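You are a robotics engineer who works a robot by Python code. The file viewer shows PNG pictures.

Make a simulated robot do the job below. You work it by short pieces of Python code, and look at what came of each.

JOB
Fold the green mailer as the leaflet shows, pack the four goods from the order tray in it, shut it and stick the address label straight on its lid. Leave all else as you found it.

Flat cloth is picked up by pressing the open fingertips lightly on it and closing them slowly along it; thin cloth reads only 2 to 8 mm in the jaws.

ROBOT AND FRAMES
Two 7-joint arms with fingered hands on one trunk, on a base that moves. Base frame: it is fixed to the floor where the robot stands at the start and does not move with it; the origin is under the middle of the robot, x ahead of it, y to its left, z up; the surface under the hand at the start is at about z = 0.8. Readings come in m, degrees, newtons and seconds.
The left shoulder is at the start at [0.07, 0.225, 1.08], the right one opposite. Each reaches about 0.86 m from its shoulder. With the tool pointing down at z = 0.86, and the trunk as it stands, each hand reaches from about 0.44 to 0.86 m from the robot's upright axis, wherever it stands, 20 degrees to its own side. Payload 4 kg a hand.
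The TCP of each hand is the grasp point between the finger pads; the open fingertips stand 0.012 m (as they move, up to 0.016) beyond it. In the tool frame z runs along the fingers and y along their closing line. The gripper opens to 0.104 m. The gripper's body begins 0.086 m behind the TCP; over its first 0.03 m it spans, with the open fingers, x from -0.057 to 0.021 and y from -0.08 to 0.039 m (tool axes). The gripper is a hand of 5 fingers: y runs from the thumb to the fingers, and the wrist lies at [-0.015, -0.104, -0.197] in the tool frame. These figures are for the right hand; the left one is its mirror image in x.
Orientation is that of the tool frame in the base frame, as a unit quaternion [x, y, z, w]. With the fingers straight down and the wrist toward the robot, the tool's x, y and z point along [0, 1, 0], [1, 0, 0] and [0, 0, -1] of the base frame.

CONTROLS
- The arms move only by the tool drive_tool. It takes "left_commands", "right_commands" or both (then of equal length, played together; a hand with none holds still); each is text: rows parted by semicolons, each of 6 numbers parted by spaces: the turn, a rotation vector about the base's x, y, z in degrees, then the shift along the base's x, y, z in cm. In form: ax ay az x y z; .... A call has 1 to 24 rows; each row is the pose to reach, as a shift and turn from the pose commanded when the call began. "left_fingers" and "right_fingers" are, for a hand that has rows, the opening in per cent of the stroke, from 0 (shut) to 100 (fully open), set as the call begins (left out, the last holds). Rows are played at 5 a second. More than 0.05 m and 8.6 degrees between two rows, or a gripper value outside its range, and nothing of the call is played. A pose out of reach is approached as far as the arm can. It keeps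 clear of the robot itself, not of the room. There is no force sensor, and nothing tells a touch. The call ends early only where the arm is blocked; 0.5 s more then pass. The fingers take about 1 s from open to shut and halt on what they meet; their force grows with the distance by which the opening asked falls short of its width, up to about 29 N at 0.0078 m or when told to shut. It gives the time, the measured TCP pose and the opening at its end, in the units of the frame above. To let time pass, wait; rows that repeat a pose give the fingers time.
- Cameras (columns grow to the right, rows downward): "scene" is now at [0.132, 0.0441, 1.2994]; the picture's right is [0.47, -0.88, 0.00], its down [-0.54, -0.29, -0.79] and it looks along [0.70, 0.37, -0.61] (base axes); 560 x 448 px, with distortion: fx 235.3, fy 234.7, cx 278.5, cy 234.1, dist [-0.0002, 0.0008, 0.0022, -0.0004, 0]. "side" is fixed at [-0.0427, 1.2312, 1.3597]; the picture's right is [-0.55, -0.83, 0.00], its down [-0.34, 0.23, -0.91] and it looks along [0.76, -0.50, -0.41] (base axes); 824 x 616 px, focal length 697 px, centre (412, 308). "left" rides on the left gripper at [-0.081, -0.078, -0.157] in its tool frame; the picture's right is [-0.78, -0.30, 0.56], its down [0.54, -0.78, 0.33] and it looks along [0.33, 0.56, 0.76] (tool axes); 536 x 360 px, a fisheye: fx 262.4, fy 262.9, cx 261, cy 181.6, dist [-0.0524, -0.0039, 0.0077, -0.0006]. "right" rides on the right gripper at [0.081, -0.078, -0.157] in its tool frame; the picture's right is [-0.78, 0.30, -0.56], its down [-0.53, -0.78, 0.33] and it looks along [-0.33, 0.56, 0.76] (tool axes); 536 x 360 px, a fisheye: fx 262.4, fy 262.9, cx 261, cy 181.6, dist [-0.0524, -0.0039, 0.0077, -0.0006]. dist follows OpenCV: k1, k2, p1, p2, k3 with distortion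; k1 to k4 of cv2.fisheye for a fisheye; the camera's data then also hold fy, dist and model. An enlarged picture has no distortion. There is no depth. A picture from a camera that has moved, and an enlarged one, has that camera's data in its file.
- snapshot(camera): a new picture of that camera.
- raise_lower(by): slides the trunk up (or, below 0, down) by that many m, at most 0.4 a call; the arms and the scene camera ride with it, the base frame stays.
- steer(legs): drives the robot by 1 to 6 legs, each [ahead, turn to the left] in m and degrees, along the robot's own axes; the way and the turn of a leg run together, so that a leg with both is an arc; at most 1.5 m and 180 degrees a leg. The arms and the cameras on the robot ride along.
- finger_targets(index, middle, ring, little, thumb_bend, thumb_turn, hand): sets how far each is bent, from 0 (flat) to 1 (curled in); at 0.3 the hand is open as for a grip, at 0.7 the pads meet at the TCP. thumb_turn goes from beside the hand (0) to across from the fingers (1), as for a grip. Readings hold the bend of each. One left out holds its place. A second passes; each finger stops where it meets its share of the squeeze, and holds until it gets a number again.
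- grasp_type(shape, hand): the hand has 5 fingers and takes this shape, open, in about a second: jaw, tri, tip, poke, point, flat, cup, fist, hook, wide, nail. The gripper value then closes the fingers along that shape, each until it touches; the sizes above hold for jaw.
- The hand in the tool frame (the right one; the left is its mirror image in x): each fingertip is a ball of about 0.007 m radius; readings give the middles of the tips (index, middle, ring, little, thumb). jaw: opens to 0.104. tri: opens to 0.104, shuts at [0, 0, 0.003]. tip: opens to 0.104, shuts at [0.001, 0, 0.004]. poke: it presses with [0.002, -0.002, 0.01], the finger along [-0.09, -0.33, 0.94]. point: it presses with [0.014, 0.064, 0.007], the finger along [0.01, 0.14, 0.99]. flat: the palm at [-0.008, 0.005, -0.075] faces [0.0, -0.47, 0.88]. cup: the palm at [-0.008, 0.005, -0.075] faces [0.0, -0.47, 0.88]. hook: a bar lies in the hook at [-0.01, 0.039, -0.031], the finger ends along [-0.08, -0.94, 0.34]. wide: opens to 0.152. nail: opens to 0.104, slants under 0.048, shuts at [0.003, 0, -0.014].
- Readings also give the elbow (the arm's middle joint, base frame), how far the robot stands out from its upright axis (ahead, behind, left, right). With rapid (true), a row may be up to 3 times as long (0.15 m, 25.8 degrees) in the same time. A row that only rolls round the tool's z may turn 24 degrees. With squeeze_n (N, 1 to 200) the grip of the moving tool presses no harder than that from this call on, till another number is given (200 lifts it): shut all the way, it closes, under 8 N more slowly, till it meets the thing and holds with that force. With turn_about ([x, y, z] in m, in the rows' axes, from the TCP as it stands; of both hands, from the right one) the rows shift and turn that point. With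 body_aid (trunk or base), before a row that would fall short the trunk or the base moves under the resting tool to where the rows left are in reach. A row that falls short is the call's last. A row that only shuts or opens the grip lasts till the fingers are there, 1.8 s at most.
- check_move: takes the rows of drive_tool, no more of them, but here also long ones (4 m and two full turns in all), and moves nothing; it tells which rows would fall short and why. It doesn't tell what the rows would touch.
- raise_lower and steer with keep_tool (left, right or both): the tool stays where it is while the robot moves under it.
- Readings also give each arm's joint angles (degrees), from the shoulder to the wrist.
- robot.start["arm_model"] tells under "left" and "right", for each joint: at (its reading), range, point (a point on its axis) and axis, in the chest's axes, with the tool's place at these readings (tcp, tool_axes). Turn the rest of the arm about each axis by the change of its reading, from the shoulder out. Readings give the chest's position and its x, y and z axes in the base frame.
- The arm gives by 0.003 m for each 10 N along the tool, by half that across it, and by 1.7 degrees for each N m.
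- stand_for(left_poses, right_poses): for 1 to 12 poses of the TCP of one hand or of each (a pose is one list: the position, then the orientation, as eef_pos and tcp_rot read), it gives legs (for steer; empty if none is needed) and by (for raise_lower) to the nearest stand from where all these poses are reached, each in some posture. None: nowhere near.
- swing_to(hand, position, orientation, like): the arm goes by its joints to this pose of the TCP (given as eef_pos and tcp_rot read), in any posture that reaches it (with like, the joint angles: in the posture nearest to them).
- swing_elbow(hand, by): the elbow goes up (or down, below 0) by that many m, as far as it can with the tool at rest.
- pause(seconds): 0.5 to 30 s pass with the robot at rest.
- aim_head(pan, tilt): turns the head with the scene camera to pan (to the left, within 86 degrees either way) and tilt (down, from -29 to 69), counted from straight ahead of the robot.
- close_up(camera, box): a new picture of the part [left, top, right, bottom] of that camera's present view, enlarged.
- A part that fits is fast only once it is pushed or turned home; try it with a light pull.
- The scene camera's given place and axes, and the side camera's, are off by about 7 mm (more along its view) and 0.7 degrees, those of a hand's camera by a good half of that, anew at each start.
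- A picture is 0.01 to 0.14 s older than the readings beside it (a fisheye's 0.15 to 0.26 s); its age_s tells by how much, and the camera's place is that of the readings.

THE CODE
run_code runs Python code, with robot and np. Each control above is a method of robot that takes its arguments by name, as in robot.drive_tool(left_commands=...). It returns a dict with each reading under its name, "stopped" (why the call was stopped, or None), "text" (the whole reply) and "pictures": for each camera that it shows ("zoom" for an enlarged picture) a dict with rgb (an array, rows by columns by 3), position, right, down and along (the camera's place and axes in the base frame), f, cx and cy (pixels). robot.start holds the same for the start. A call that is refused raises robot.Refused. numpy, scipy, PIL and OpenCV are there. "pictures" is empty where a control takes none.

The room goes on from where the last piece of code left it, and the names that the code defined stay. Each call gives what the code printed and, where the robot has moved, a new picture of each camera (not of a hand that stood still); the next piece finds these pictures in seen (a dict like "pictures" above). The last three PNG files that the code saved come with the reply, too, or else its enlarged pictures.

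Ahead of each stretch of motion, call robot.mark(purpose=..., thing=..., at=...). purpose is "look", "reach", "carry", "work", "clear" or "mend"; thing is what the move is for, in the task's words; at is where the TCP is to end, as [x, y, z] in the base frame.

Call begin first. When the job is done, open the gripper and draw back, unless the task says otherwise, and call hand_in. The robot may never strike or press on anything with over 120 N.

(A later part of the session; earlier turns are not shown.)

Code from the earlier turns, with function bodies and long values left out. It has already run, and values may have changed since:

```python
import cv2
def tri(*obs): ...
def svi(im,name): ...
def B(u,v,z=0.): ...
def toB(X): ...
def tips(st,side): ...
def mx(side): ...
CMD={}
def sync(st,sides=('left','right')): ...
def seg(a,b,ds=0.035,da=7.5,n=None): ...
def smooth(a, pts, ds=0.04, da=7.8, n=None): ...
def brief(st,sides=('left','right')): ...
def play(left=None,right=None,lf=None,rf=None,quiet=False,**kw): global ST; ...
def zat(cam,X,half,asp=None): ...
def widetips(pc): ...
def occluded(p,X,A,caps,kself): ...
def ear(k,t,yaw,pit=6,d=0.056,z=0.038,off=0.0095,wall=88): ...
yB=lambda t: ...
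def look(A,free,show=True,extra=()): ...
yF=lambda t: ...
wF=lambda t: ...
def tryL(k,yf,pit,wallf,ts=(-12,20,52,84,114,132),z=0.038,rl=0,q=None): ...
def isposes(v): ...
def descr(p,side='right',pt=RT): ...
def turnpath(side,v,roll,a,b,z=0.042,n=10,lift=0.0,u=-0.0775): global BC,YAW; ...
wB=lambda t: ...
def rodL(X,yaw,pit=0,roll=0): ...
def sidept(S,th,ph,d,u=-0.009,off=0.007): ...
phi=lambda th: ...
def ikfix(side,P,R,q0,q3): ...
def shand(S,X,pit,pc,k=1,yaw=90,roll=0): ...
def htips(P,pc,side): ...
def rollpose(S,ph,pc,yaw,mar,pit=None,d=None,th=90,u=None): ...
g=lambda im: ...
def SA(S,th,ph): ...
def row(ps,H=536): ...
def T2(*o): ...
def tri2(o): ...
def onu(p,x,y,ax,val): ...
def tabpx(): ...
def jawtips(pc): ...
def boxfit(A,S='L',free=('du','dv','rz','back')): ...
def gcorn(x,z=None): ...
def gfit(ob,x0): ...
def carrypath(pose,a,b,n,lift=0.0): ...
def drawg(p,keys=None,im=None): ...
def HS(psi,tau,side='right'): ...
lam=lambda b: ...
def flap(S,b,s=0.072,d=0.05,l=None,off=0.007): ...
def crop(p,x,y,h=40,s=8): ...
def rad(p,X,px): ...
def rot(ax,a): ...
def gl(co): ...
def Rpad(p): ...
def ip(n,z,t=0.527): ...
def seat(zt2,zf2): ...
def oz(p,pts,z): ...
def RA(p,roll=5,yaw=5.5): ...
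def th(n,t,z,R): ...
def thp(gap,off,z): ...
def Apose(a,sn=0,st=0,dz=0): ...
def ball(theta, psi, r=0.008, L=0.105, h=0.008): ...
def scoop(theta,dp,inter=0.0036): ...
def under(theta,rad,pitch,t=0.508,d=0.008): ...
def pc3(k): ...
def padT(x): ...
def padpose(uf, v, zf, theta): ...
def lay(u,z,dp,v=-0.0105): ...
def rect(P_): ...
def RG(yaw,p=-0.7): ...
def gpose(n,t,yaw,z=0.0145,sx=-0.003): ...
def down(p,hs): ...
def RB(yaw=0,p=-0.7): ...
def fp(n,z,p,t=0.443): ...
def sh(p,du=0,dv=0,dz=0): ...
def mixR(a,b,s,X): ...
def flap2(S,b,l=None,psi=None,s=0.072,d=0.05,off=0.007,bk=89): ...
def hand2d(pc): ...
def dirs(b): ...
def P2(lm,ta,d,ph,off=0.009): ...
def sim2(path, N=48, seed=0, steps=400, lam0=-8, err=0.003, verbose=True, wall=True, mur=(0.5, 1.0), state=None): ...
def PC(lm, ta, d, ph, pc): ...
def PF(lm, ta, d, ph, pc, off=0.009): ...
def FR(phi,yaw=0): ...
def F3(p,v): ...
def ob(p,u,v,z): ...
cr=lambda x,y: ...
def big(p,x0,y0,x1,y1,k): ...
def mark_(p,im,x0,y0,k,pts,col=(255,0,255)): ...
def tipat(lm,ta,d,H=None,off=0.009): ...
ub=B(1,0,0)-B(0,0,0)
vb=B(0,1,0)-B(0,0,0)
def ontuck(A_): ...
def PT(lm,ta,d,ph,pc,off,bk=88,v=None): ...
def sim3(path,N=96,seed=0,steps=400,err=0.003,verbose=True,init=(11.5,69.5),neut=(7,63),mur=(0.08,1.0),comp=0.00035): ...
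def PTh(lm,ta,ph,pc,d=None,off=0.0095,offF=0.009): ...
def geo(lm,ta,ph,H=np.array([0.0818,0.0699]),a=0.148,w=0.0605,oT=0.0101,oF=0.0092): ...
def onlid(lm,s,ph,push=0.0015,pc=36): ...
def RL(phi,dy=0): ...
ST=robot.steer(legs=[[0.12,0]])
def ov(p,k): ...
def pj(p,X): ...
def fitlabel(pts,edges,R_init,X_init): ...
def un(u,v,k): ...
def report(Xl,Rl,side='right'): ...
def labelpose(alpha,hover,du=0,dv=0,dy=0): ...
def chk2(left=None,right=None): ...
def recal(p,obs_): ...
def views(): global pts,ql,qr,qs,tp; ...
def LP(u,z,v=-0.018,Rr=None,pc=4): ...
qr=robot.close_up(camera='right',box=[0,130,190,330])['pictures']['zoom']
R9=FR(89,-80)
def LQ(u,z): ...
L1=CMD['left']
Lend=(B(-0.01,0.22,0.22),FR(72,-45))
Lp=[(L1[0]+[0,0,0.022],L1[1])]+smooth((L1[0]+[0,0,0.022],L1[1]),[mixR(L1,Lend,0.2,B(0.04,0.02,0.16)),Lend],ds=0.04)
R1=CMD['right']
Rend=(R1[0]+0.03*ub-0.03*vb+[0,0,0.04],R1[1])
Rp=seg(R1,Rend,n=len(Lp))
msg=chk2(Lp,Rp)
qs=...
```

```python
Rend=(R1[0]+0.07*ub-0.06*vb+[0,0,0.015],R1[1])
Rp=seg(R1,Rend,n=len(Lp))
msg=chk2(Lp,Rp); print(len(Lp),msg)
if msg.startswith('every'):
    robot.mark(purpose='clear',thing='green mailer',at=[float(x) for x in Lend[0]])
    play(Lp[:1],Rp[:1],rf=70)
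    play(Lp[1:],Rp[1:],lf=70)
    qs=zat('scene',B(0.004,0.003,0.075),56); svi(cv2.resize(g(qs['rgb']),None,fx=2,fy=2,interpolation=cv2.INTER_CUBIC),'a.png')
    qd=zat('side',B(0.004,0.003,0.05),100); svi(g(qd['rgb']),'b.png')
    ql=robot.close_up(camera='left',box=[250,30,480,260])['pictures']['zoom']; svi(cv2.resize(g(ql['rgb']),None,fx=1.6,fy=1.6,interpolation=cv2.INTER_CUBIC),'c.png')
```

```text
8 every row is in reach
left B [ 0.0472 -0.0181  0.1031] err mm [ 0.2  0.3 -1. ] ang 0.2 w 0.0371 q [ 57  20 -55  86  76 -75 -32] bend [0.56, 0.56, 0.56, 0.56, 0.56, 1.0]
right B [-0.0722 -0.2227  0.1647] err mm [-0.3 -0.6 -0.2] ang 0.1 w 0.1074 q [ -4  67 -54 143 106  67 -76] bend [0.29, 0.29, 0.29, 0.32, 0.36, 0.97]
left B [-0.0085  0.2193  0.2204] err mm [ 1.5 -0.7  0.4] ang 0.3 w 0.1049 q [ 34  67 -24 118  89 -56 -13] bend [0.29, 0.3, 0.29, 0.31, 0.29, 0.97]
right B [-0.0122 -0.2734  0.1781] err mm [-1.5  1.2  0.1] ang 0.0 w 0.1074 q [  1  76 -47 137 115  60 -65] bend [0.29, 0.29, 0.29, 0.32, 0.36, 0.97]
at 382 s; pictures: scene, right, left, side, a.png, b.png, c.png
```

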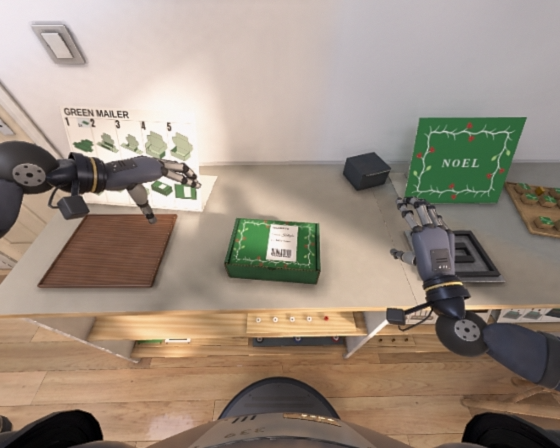

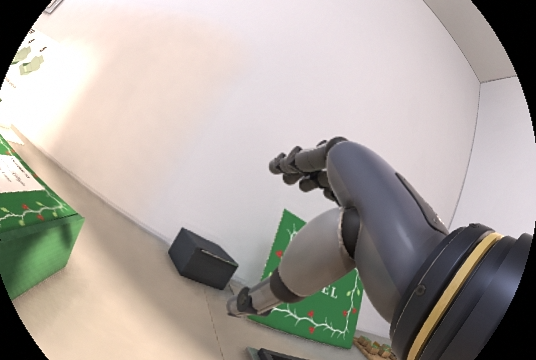

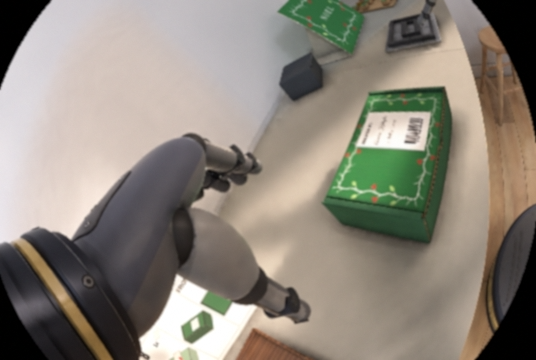

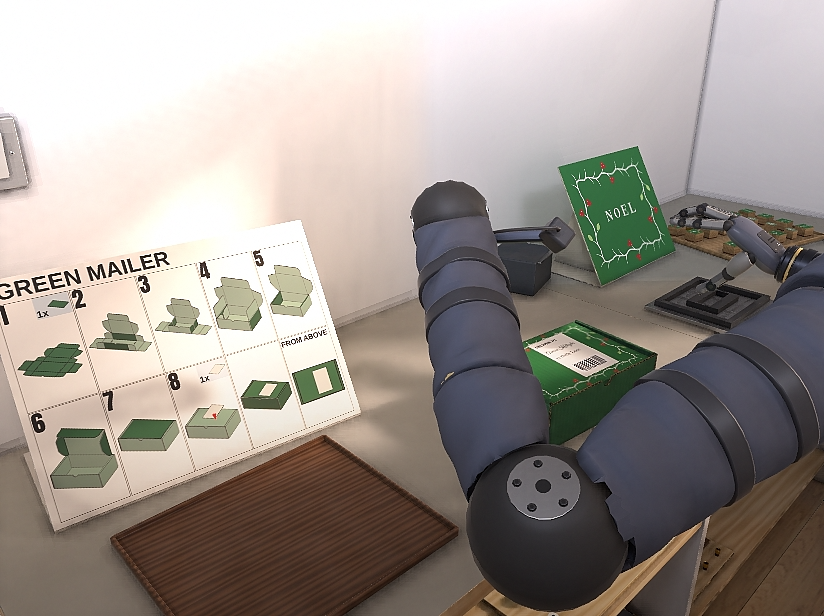

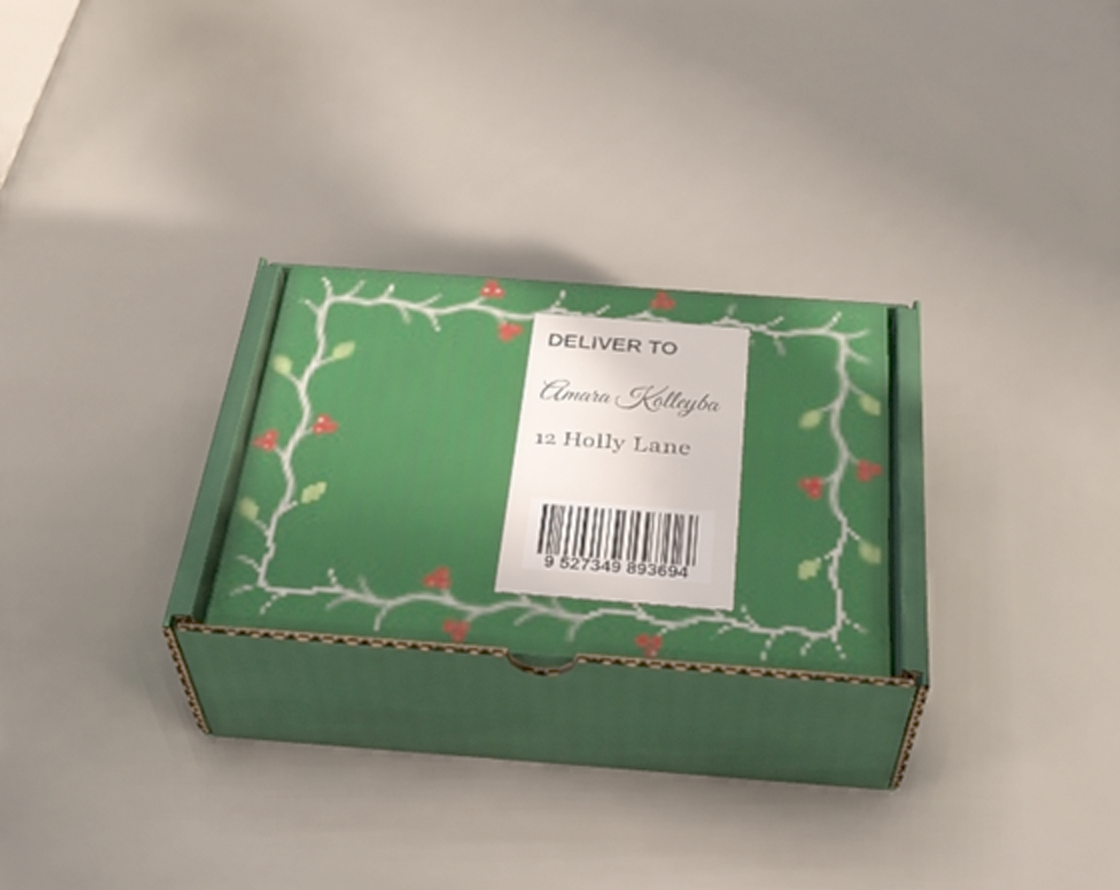

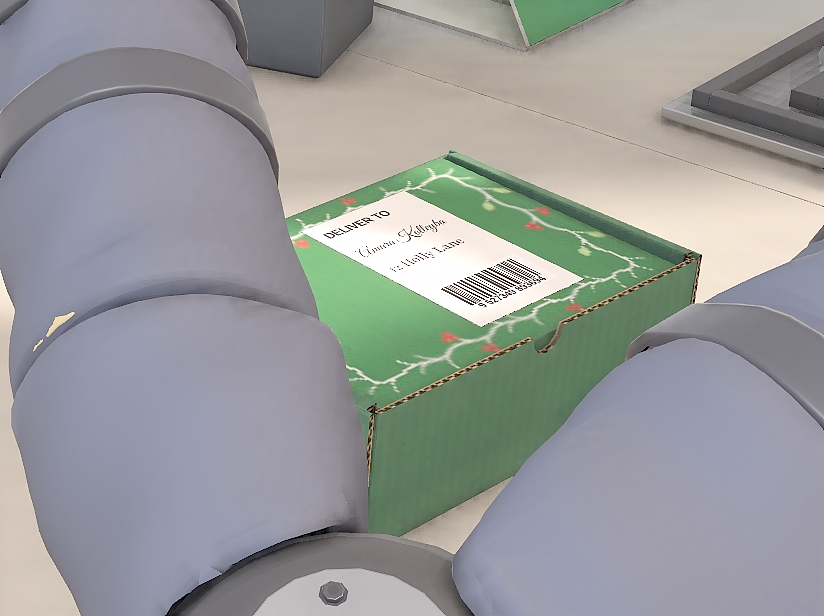

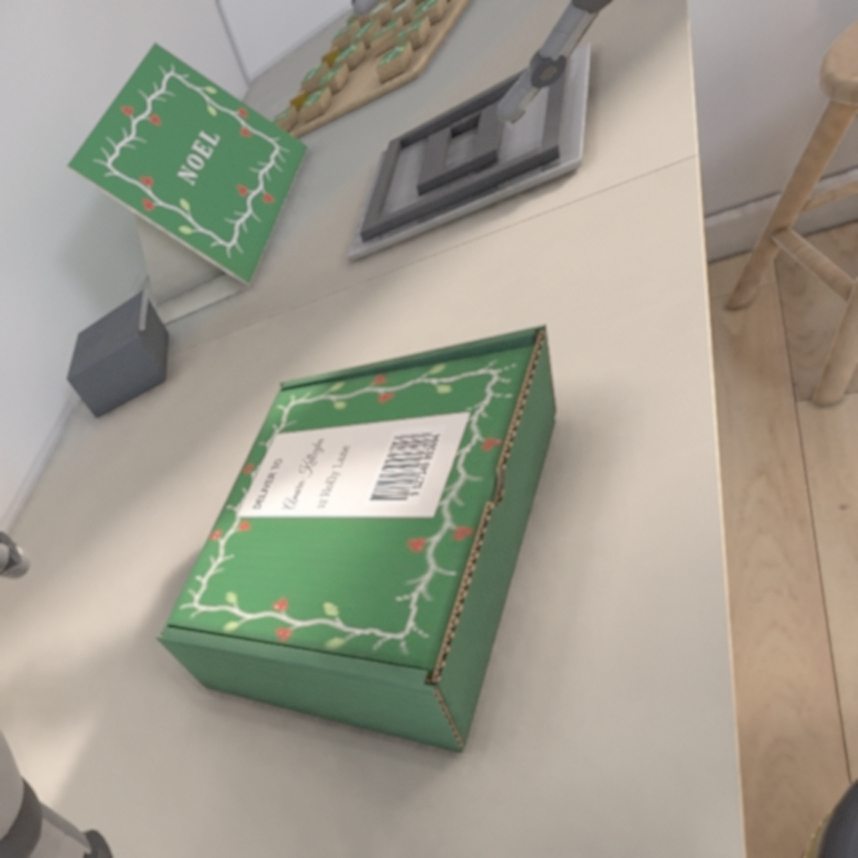

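```python
cs={k_:ob(qs,*un(*v,2),0.0728) for k_,v in {'BL':(262,258),'BR':(917,301),'FL':(165,626),'FR':(929,686)}.items()}
ls={k_:ob(qs,*un(*v,2),z) for k_,(v,z) in {'FL':((535,313),0.0715),'FR':((749,328),0.0715),'NL':((495,591),0.0697),'NR':((733,610),0.0697)}.items()}
an=lambda a,b:np.degrees(np.arctan2(b[1]-a[1],b[0]-a[0]))
print('box yaw',np.mean([an(cs['FL'],cs['BL']),an(cs['FR'],cs['BR']),an(cs['FR'],cs['FL'])-90,an(cs['BR'],cs['BL'])-90]).round(2),'label yaw',np.mean([an(ls['NL'],ls['FL']),an(ls['NR'],ls['FR']),an(ls['NR'],ls['NL'])-90,an(ls['FR'],ls['FL'])-90]).round(2))
print('label centre - box centre (mm)',((np.mean(list(ls.values()),0)-np.mean(list(cs.values()),0))*1e3).round(1)[:2],'leaflet: 0, -19.6')
for nm,(a_,b_) in {'berry front':((436,578),(449,338)),'berry back':((509,331),(302,244))}.items():
    X,e=tri((qs,*un(*a_,2)),(qd,*b_)); print(nm,toB(X).round(4))
X,e=tri((qs,*un(165,626,2)),(qd,370,413)); print('rim front-left',toB(X).round(4))
s0=robot.start['pictures']['side']['rgb']; s1=seen['side']['rgb']
svi(np.hstack([s0,s1]),'a.png'); svi(((s0.astype(int)+s1)//2).astype(np.uint8),'b.png')
```

```text
box yaw -0.66 label yaw -1.0
label centre - box centre (mm) [  3.3 -20.8] leaflet: 0, -19.6
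berry front [-0.0456  0.0401  0.0697]
berry back [0.0571 0.0271 0.0726]
rim front-left [-0.0706  0.1226  0.0731]
at 382 s; pictures: a.png, b.png
```

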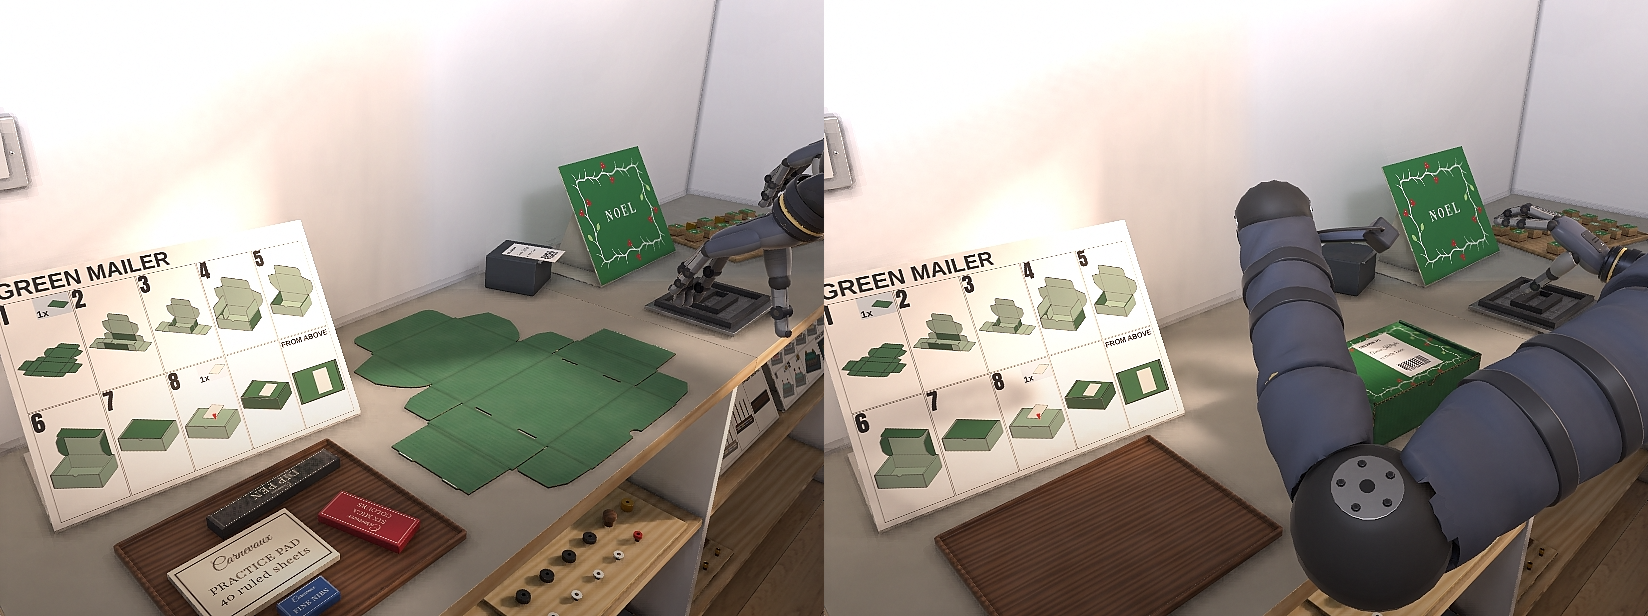

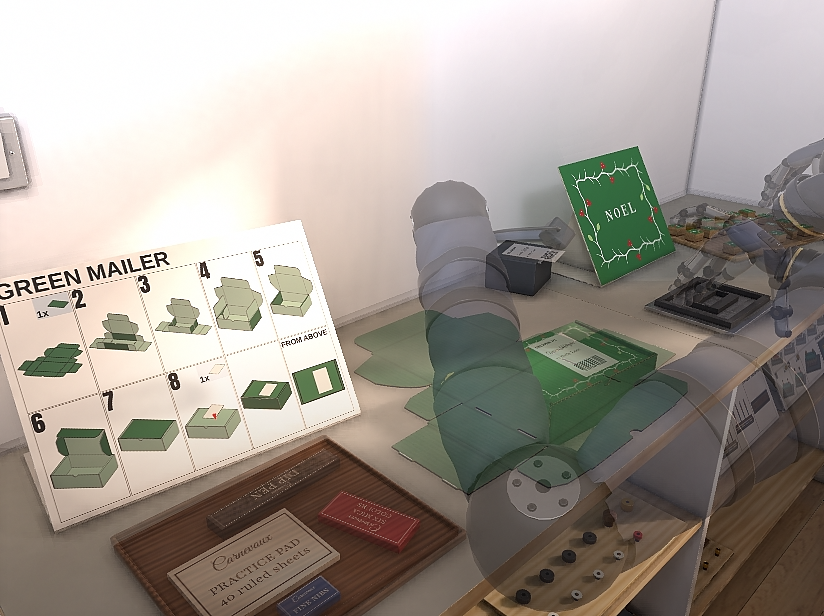

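Request:
hand_in()

```text
Handed in.
```

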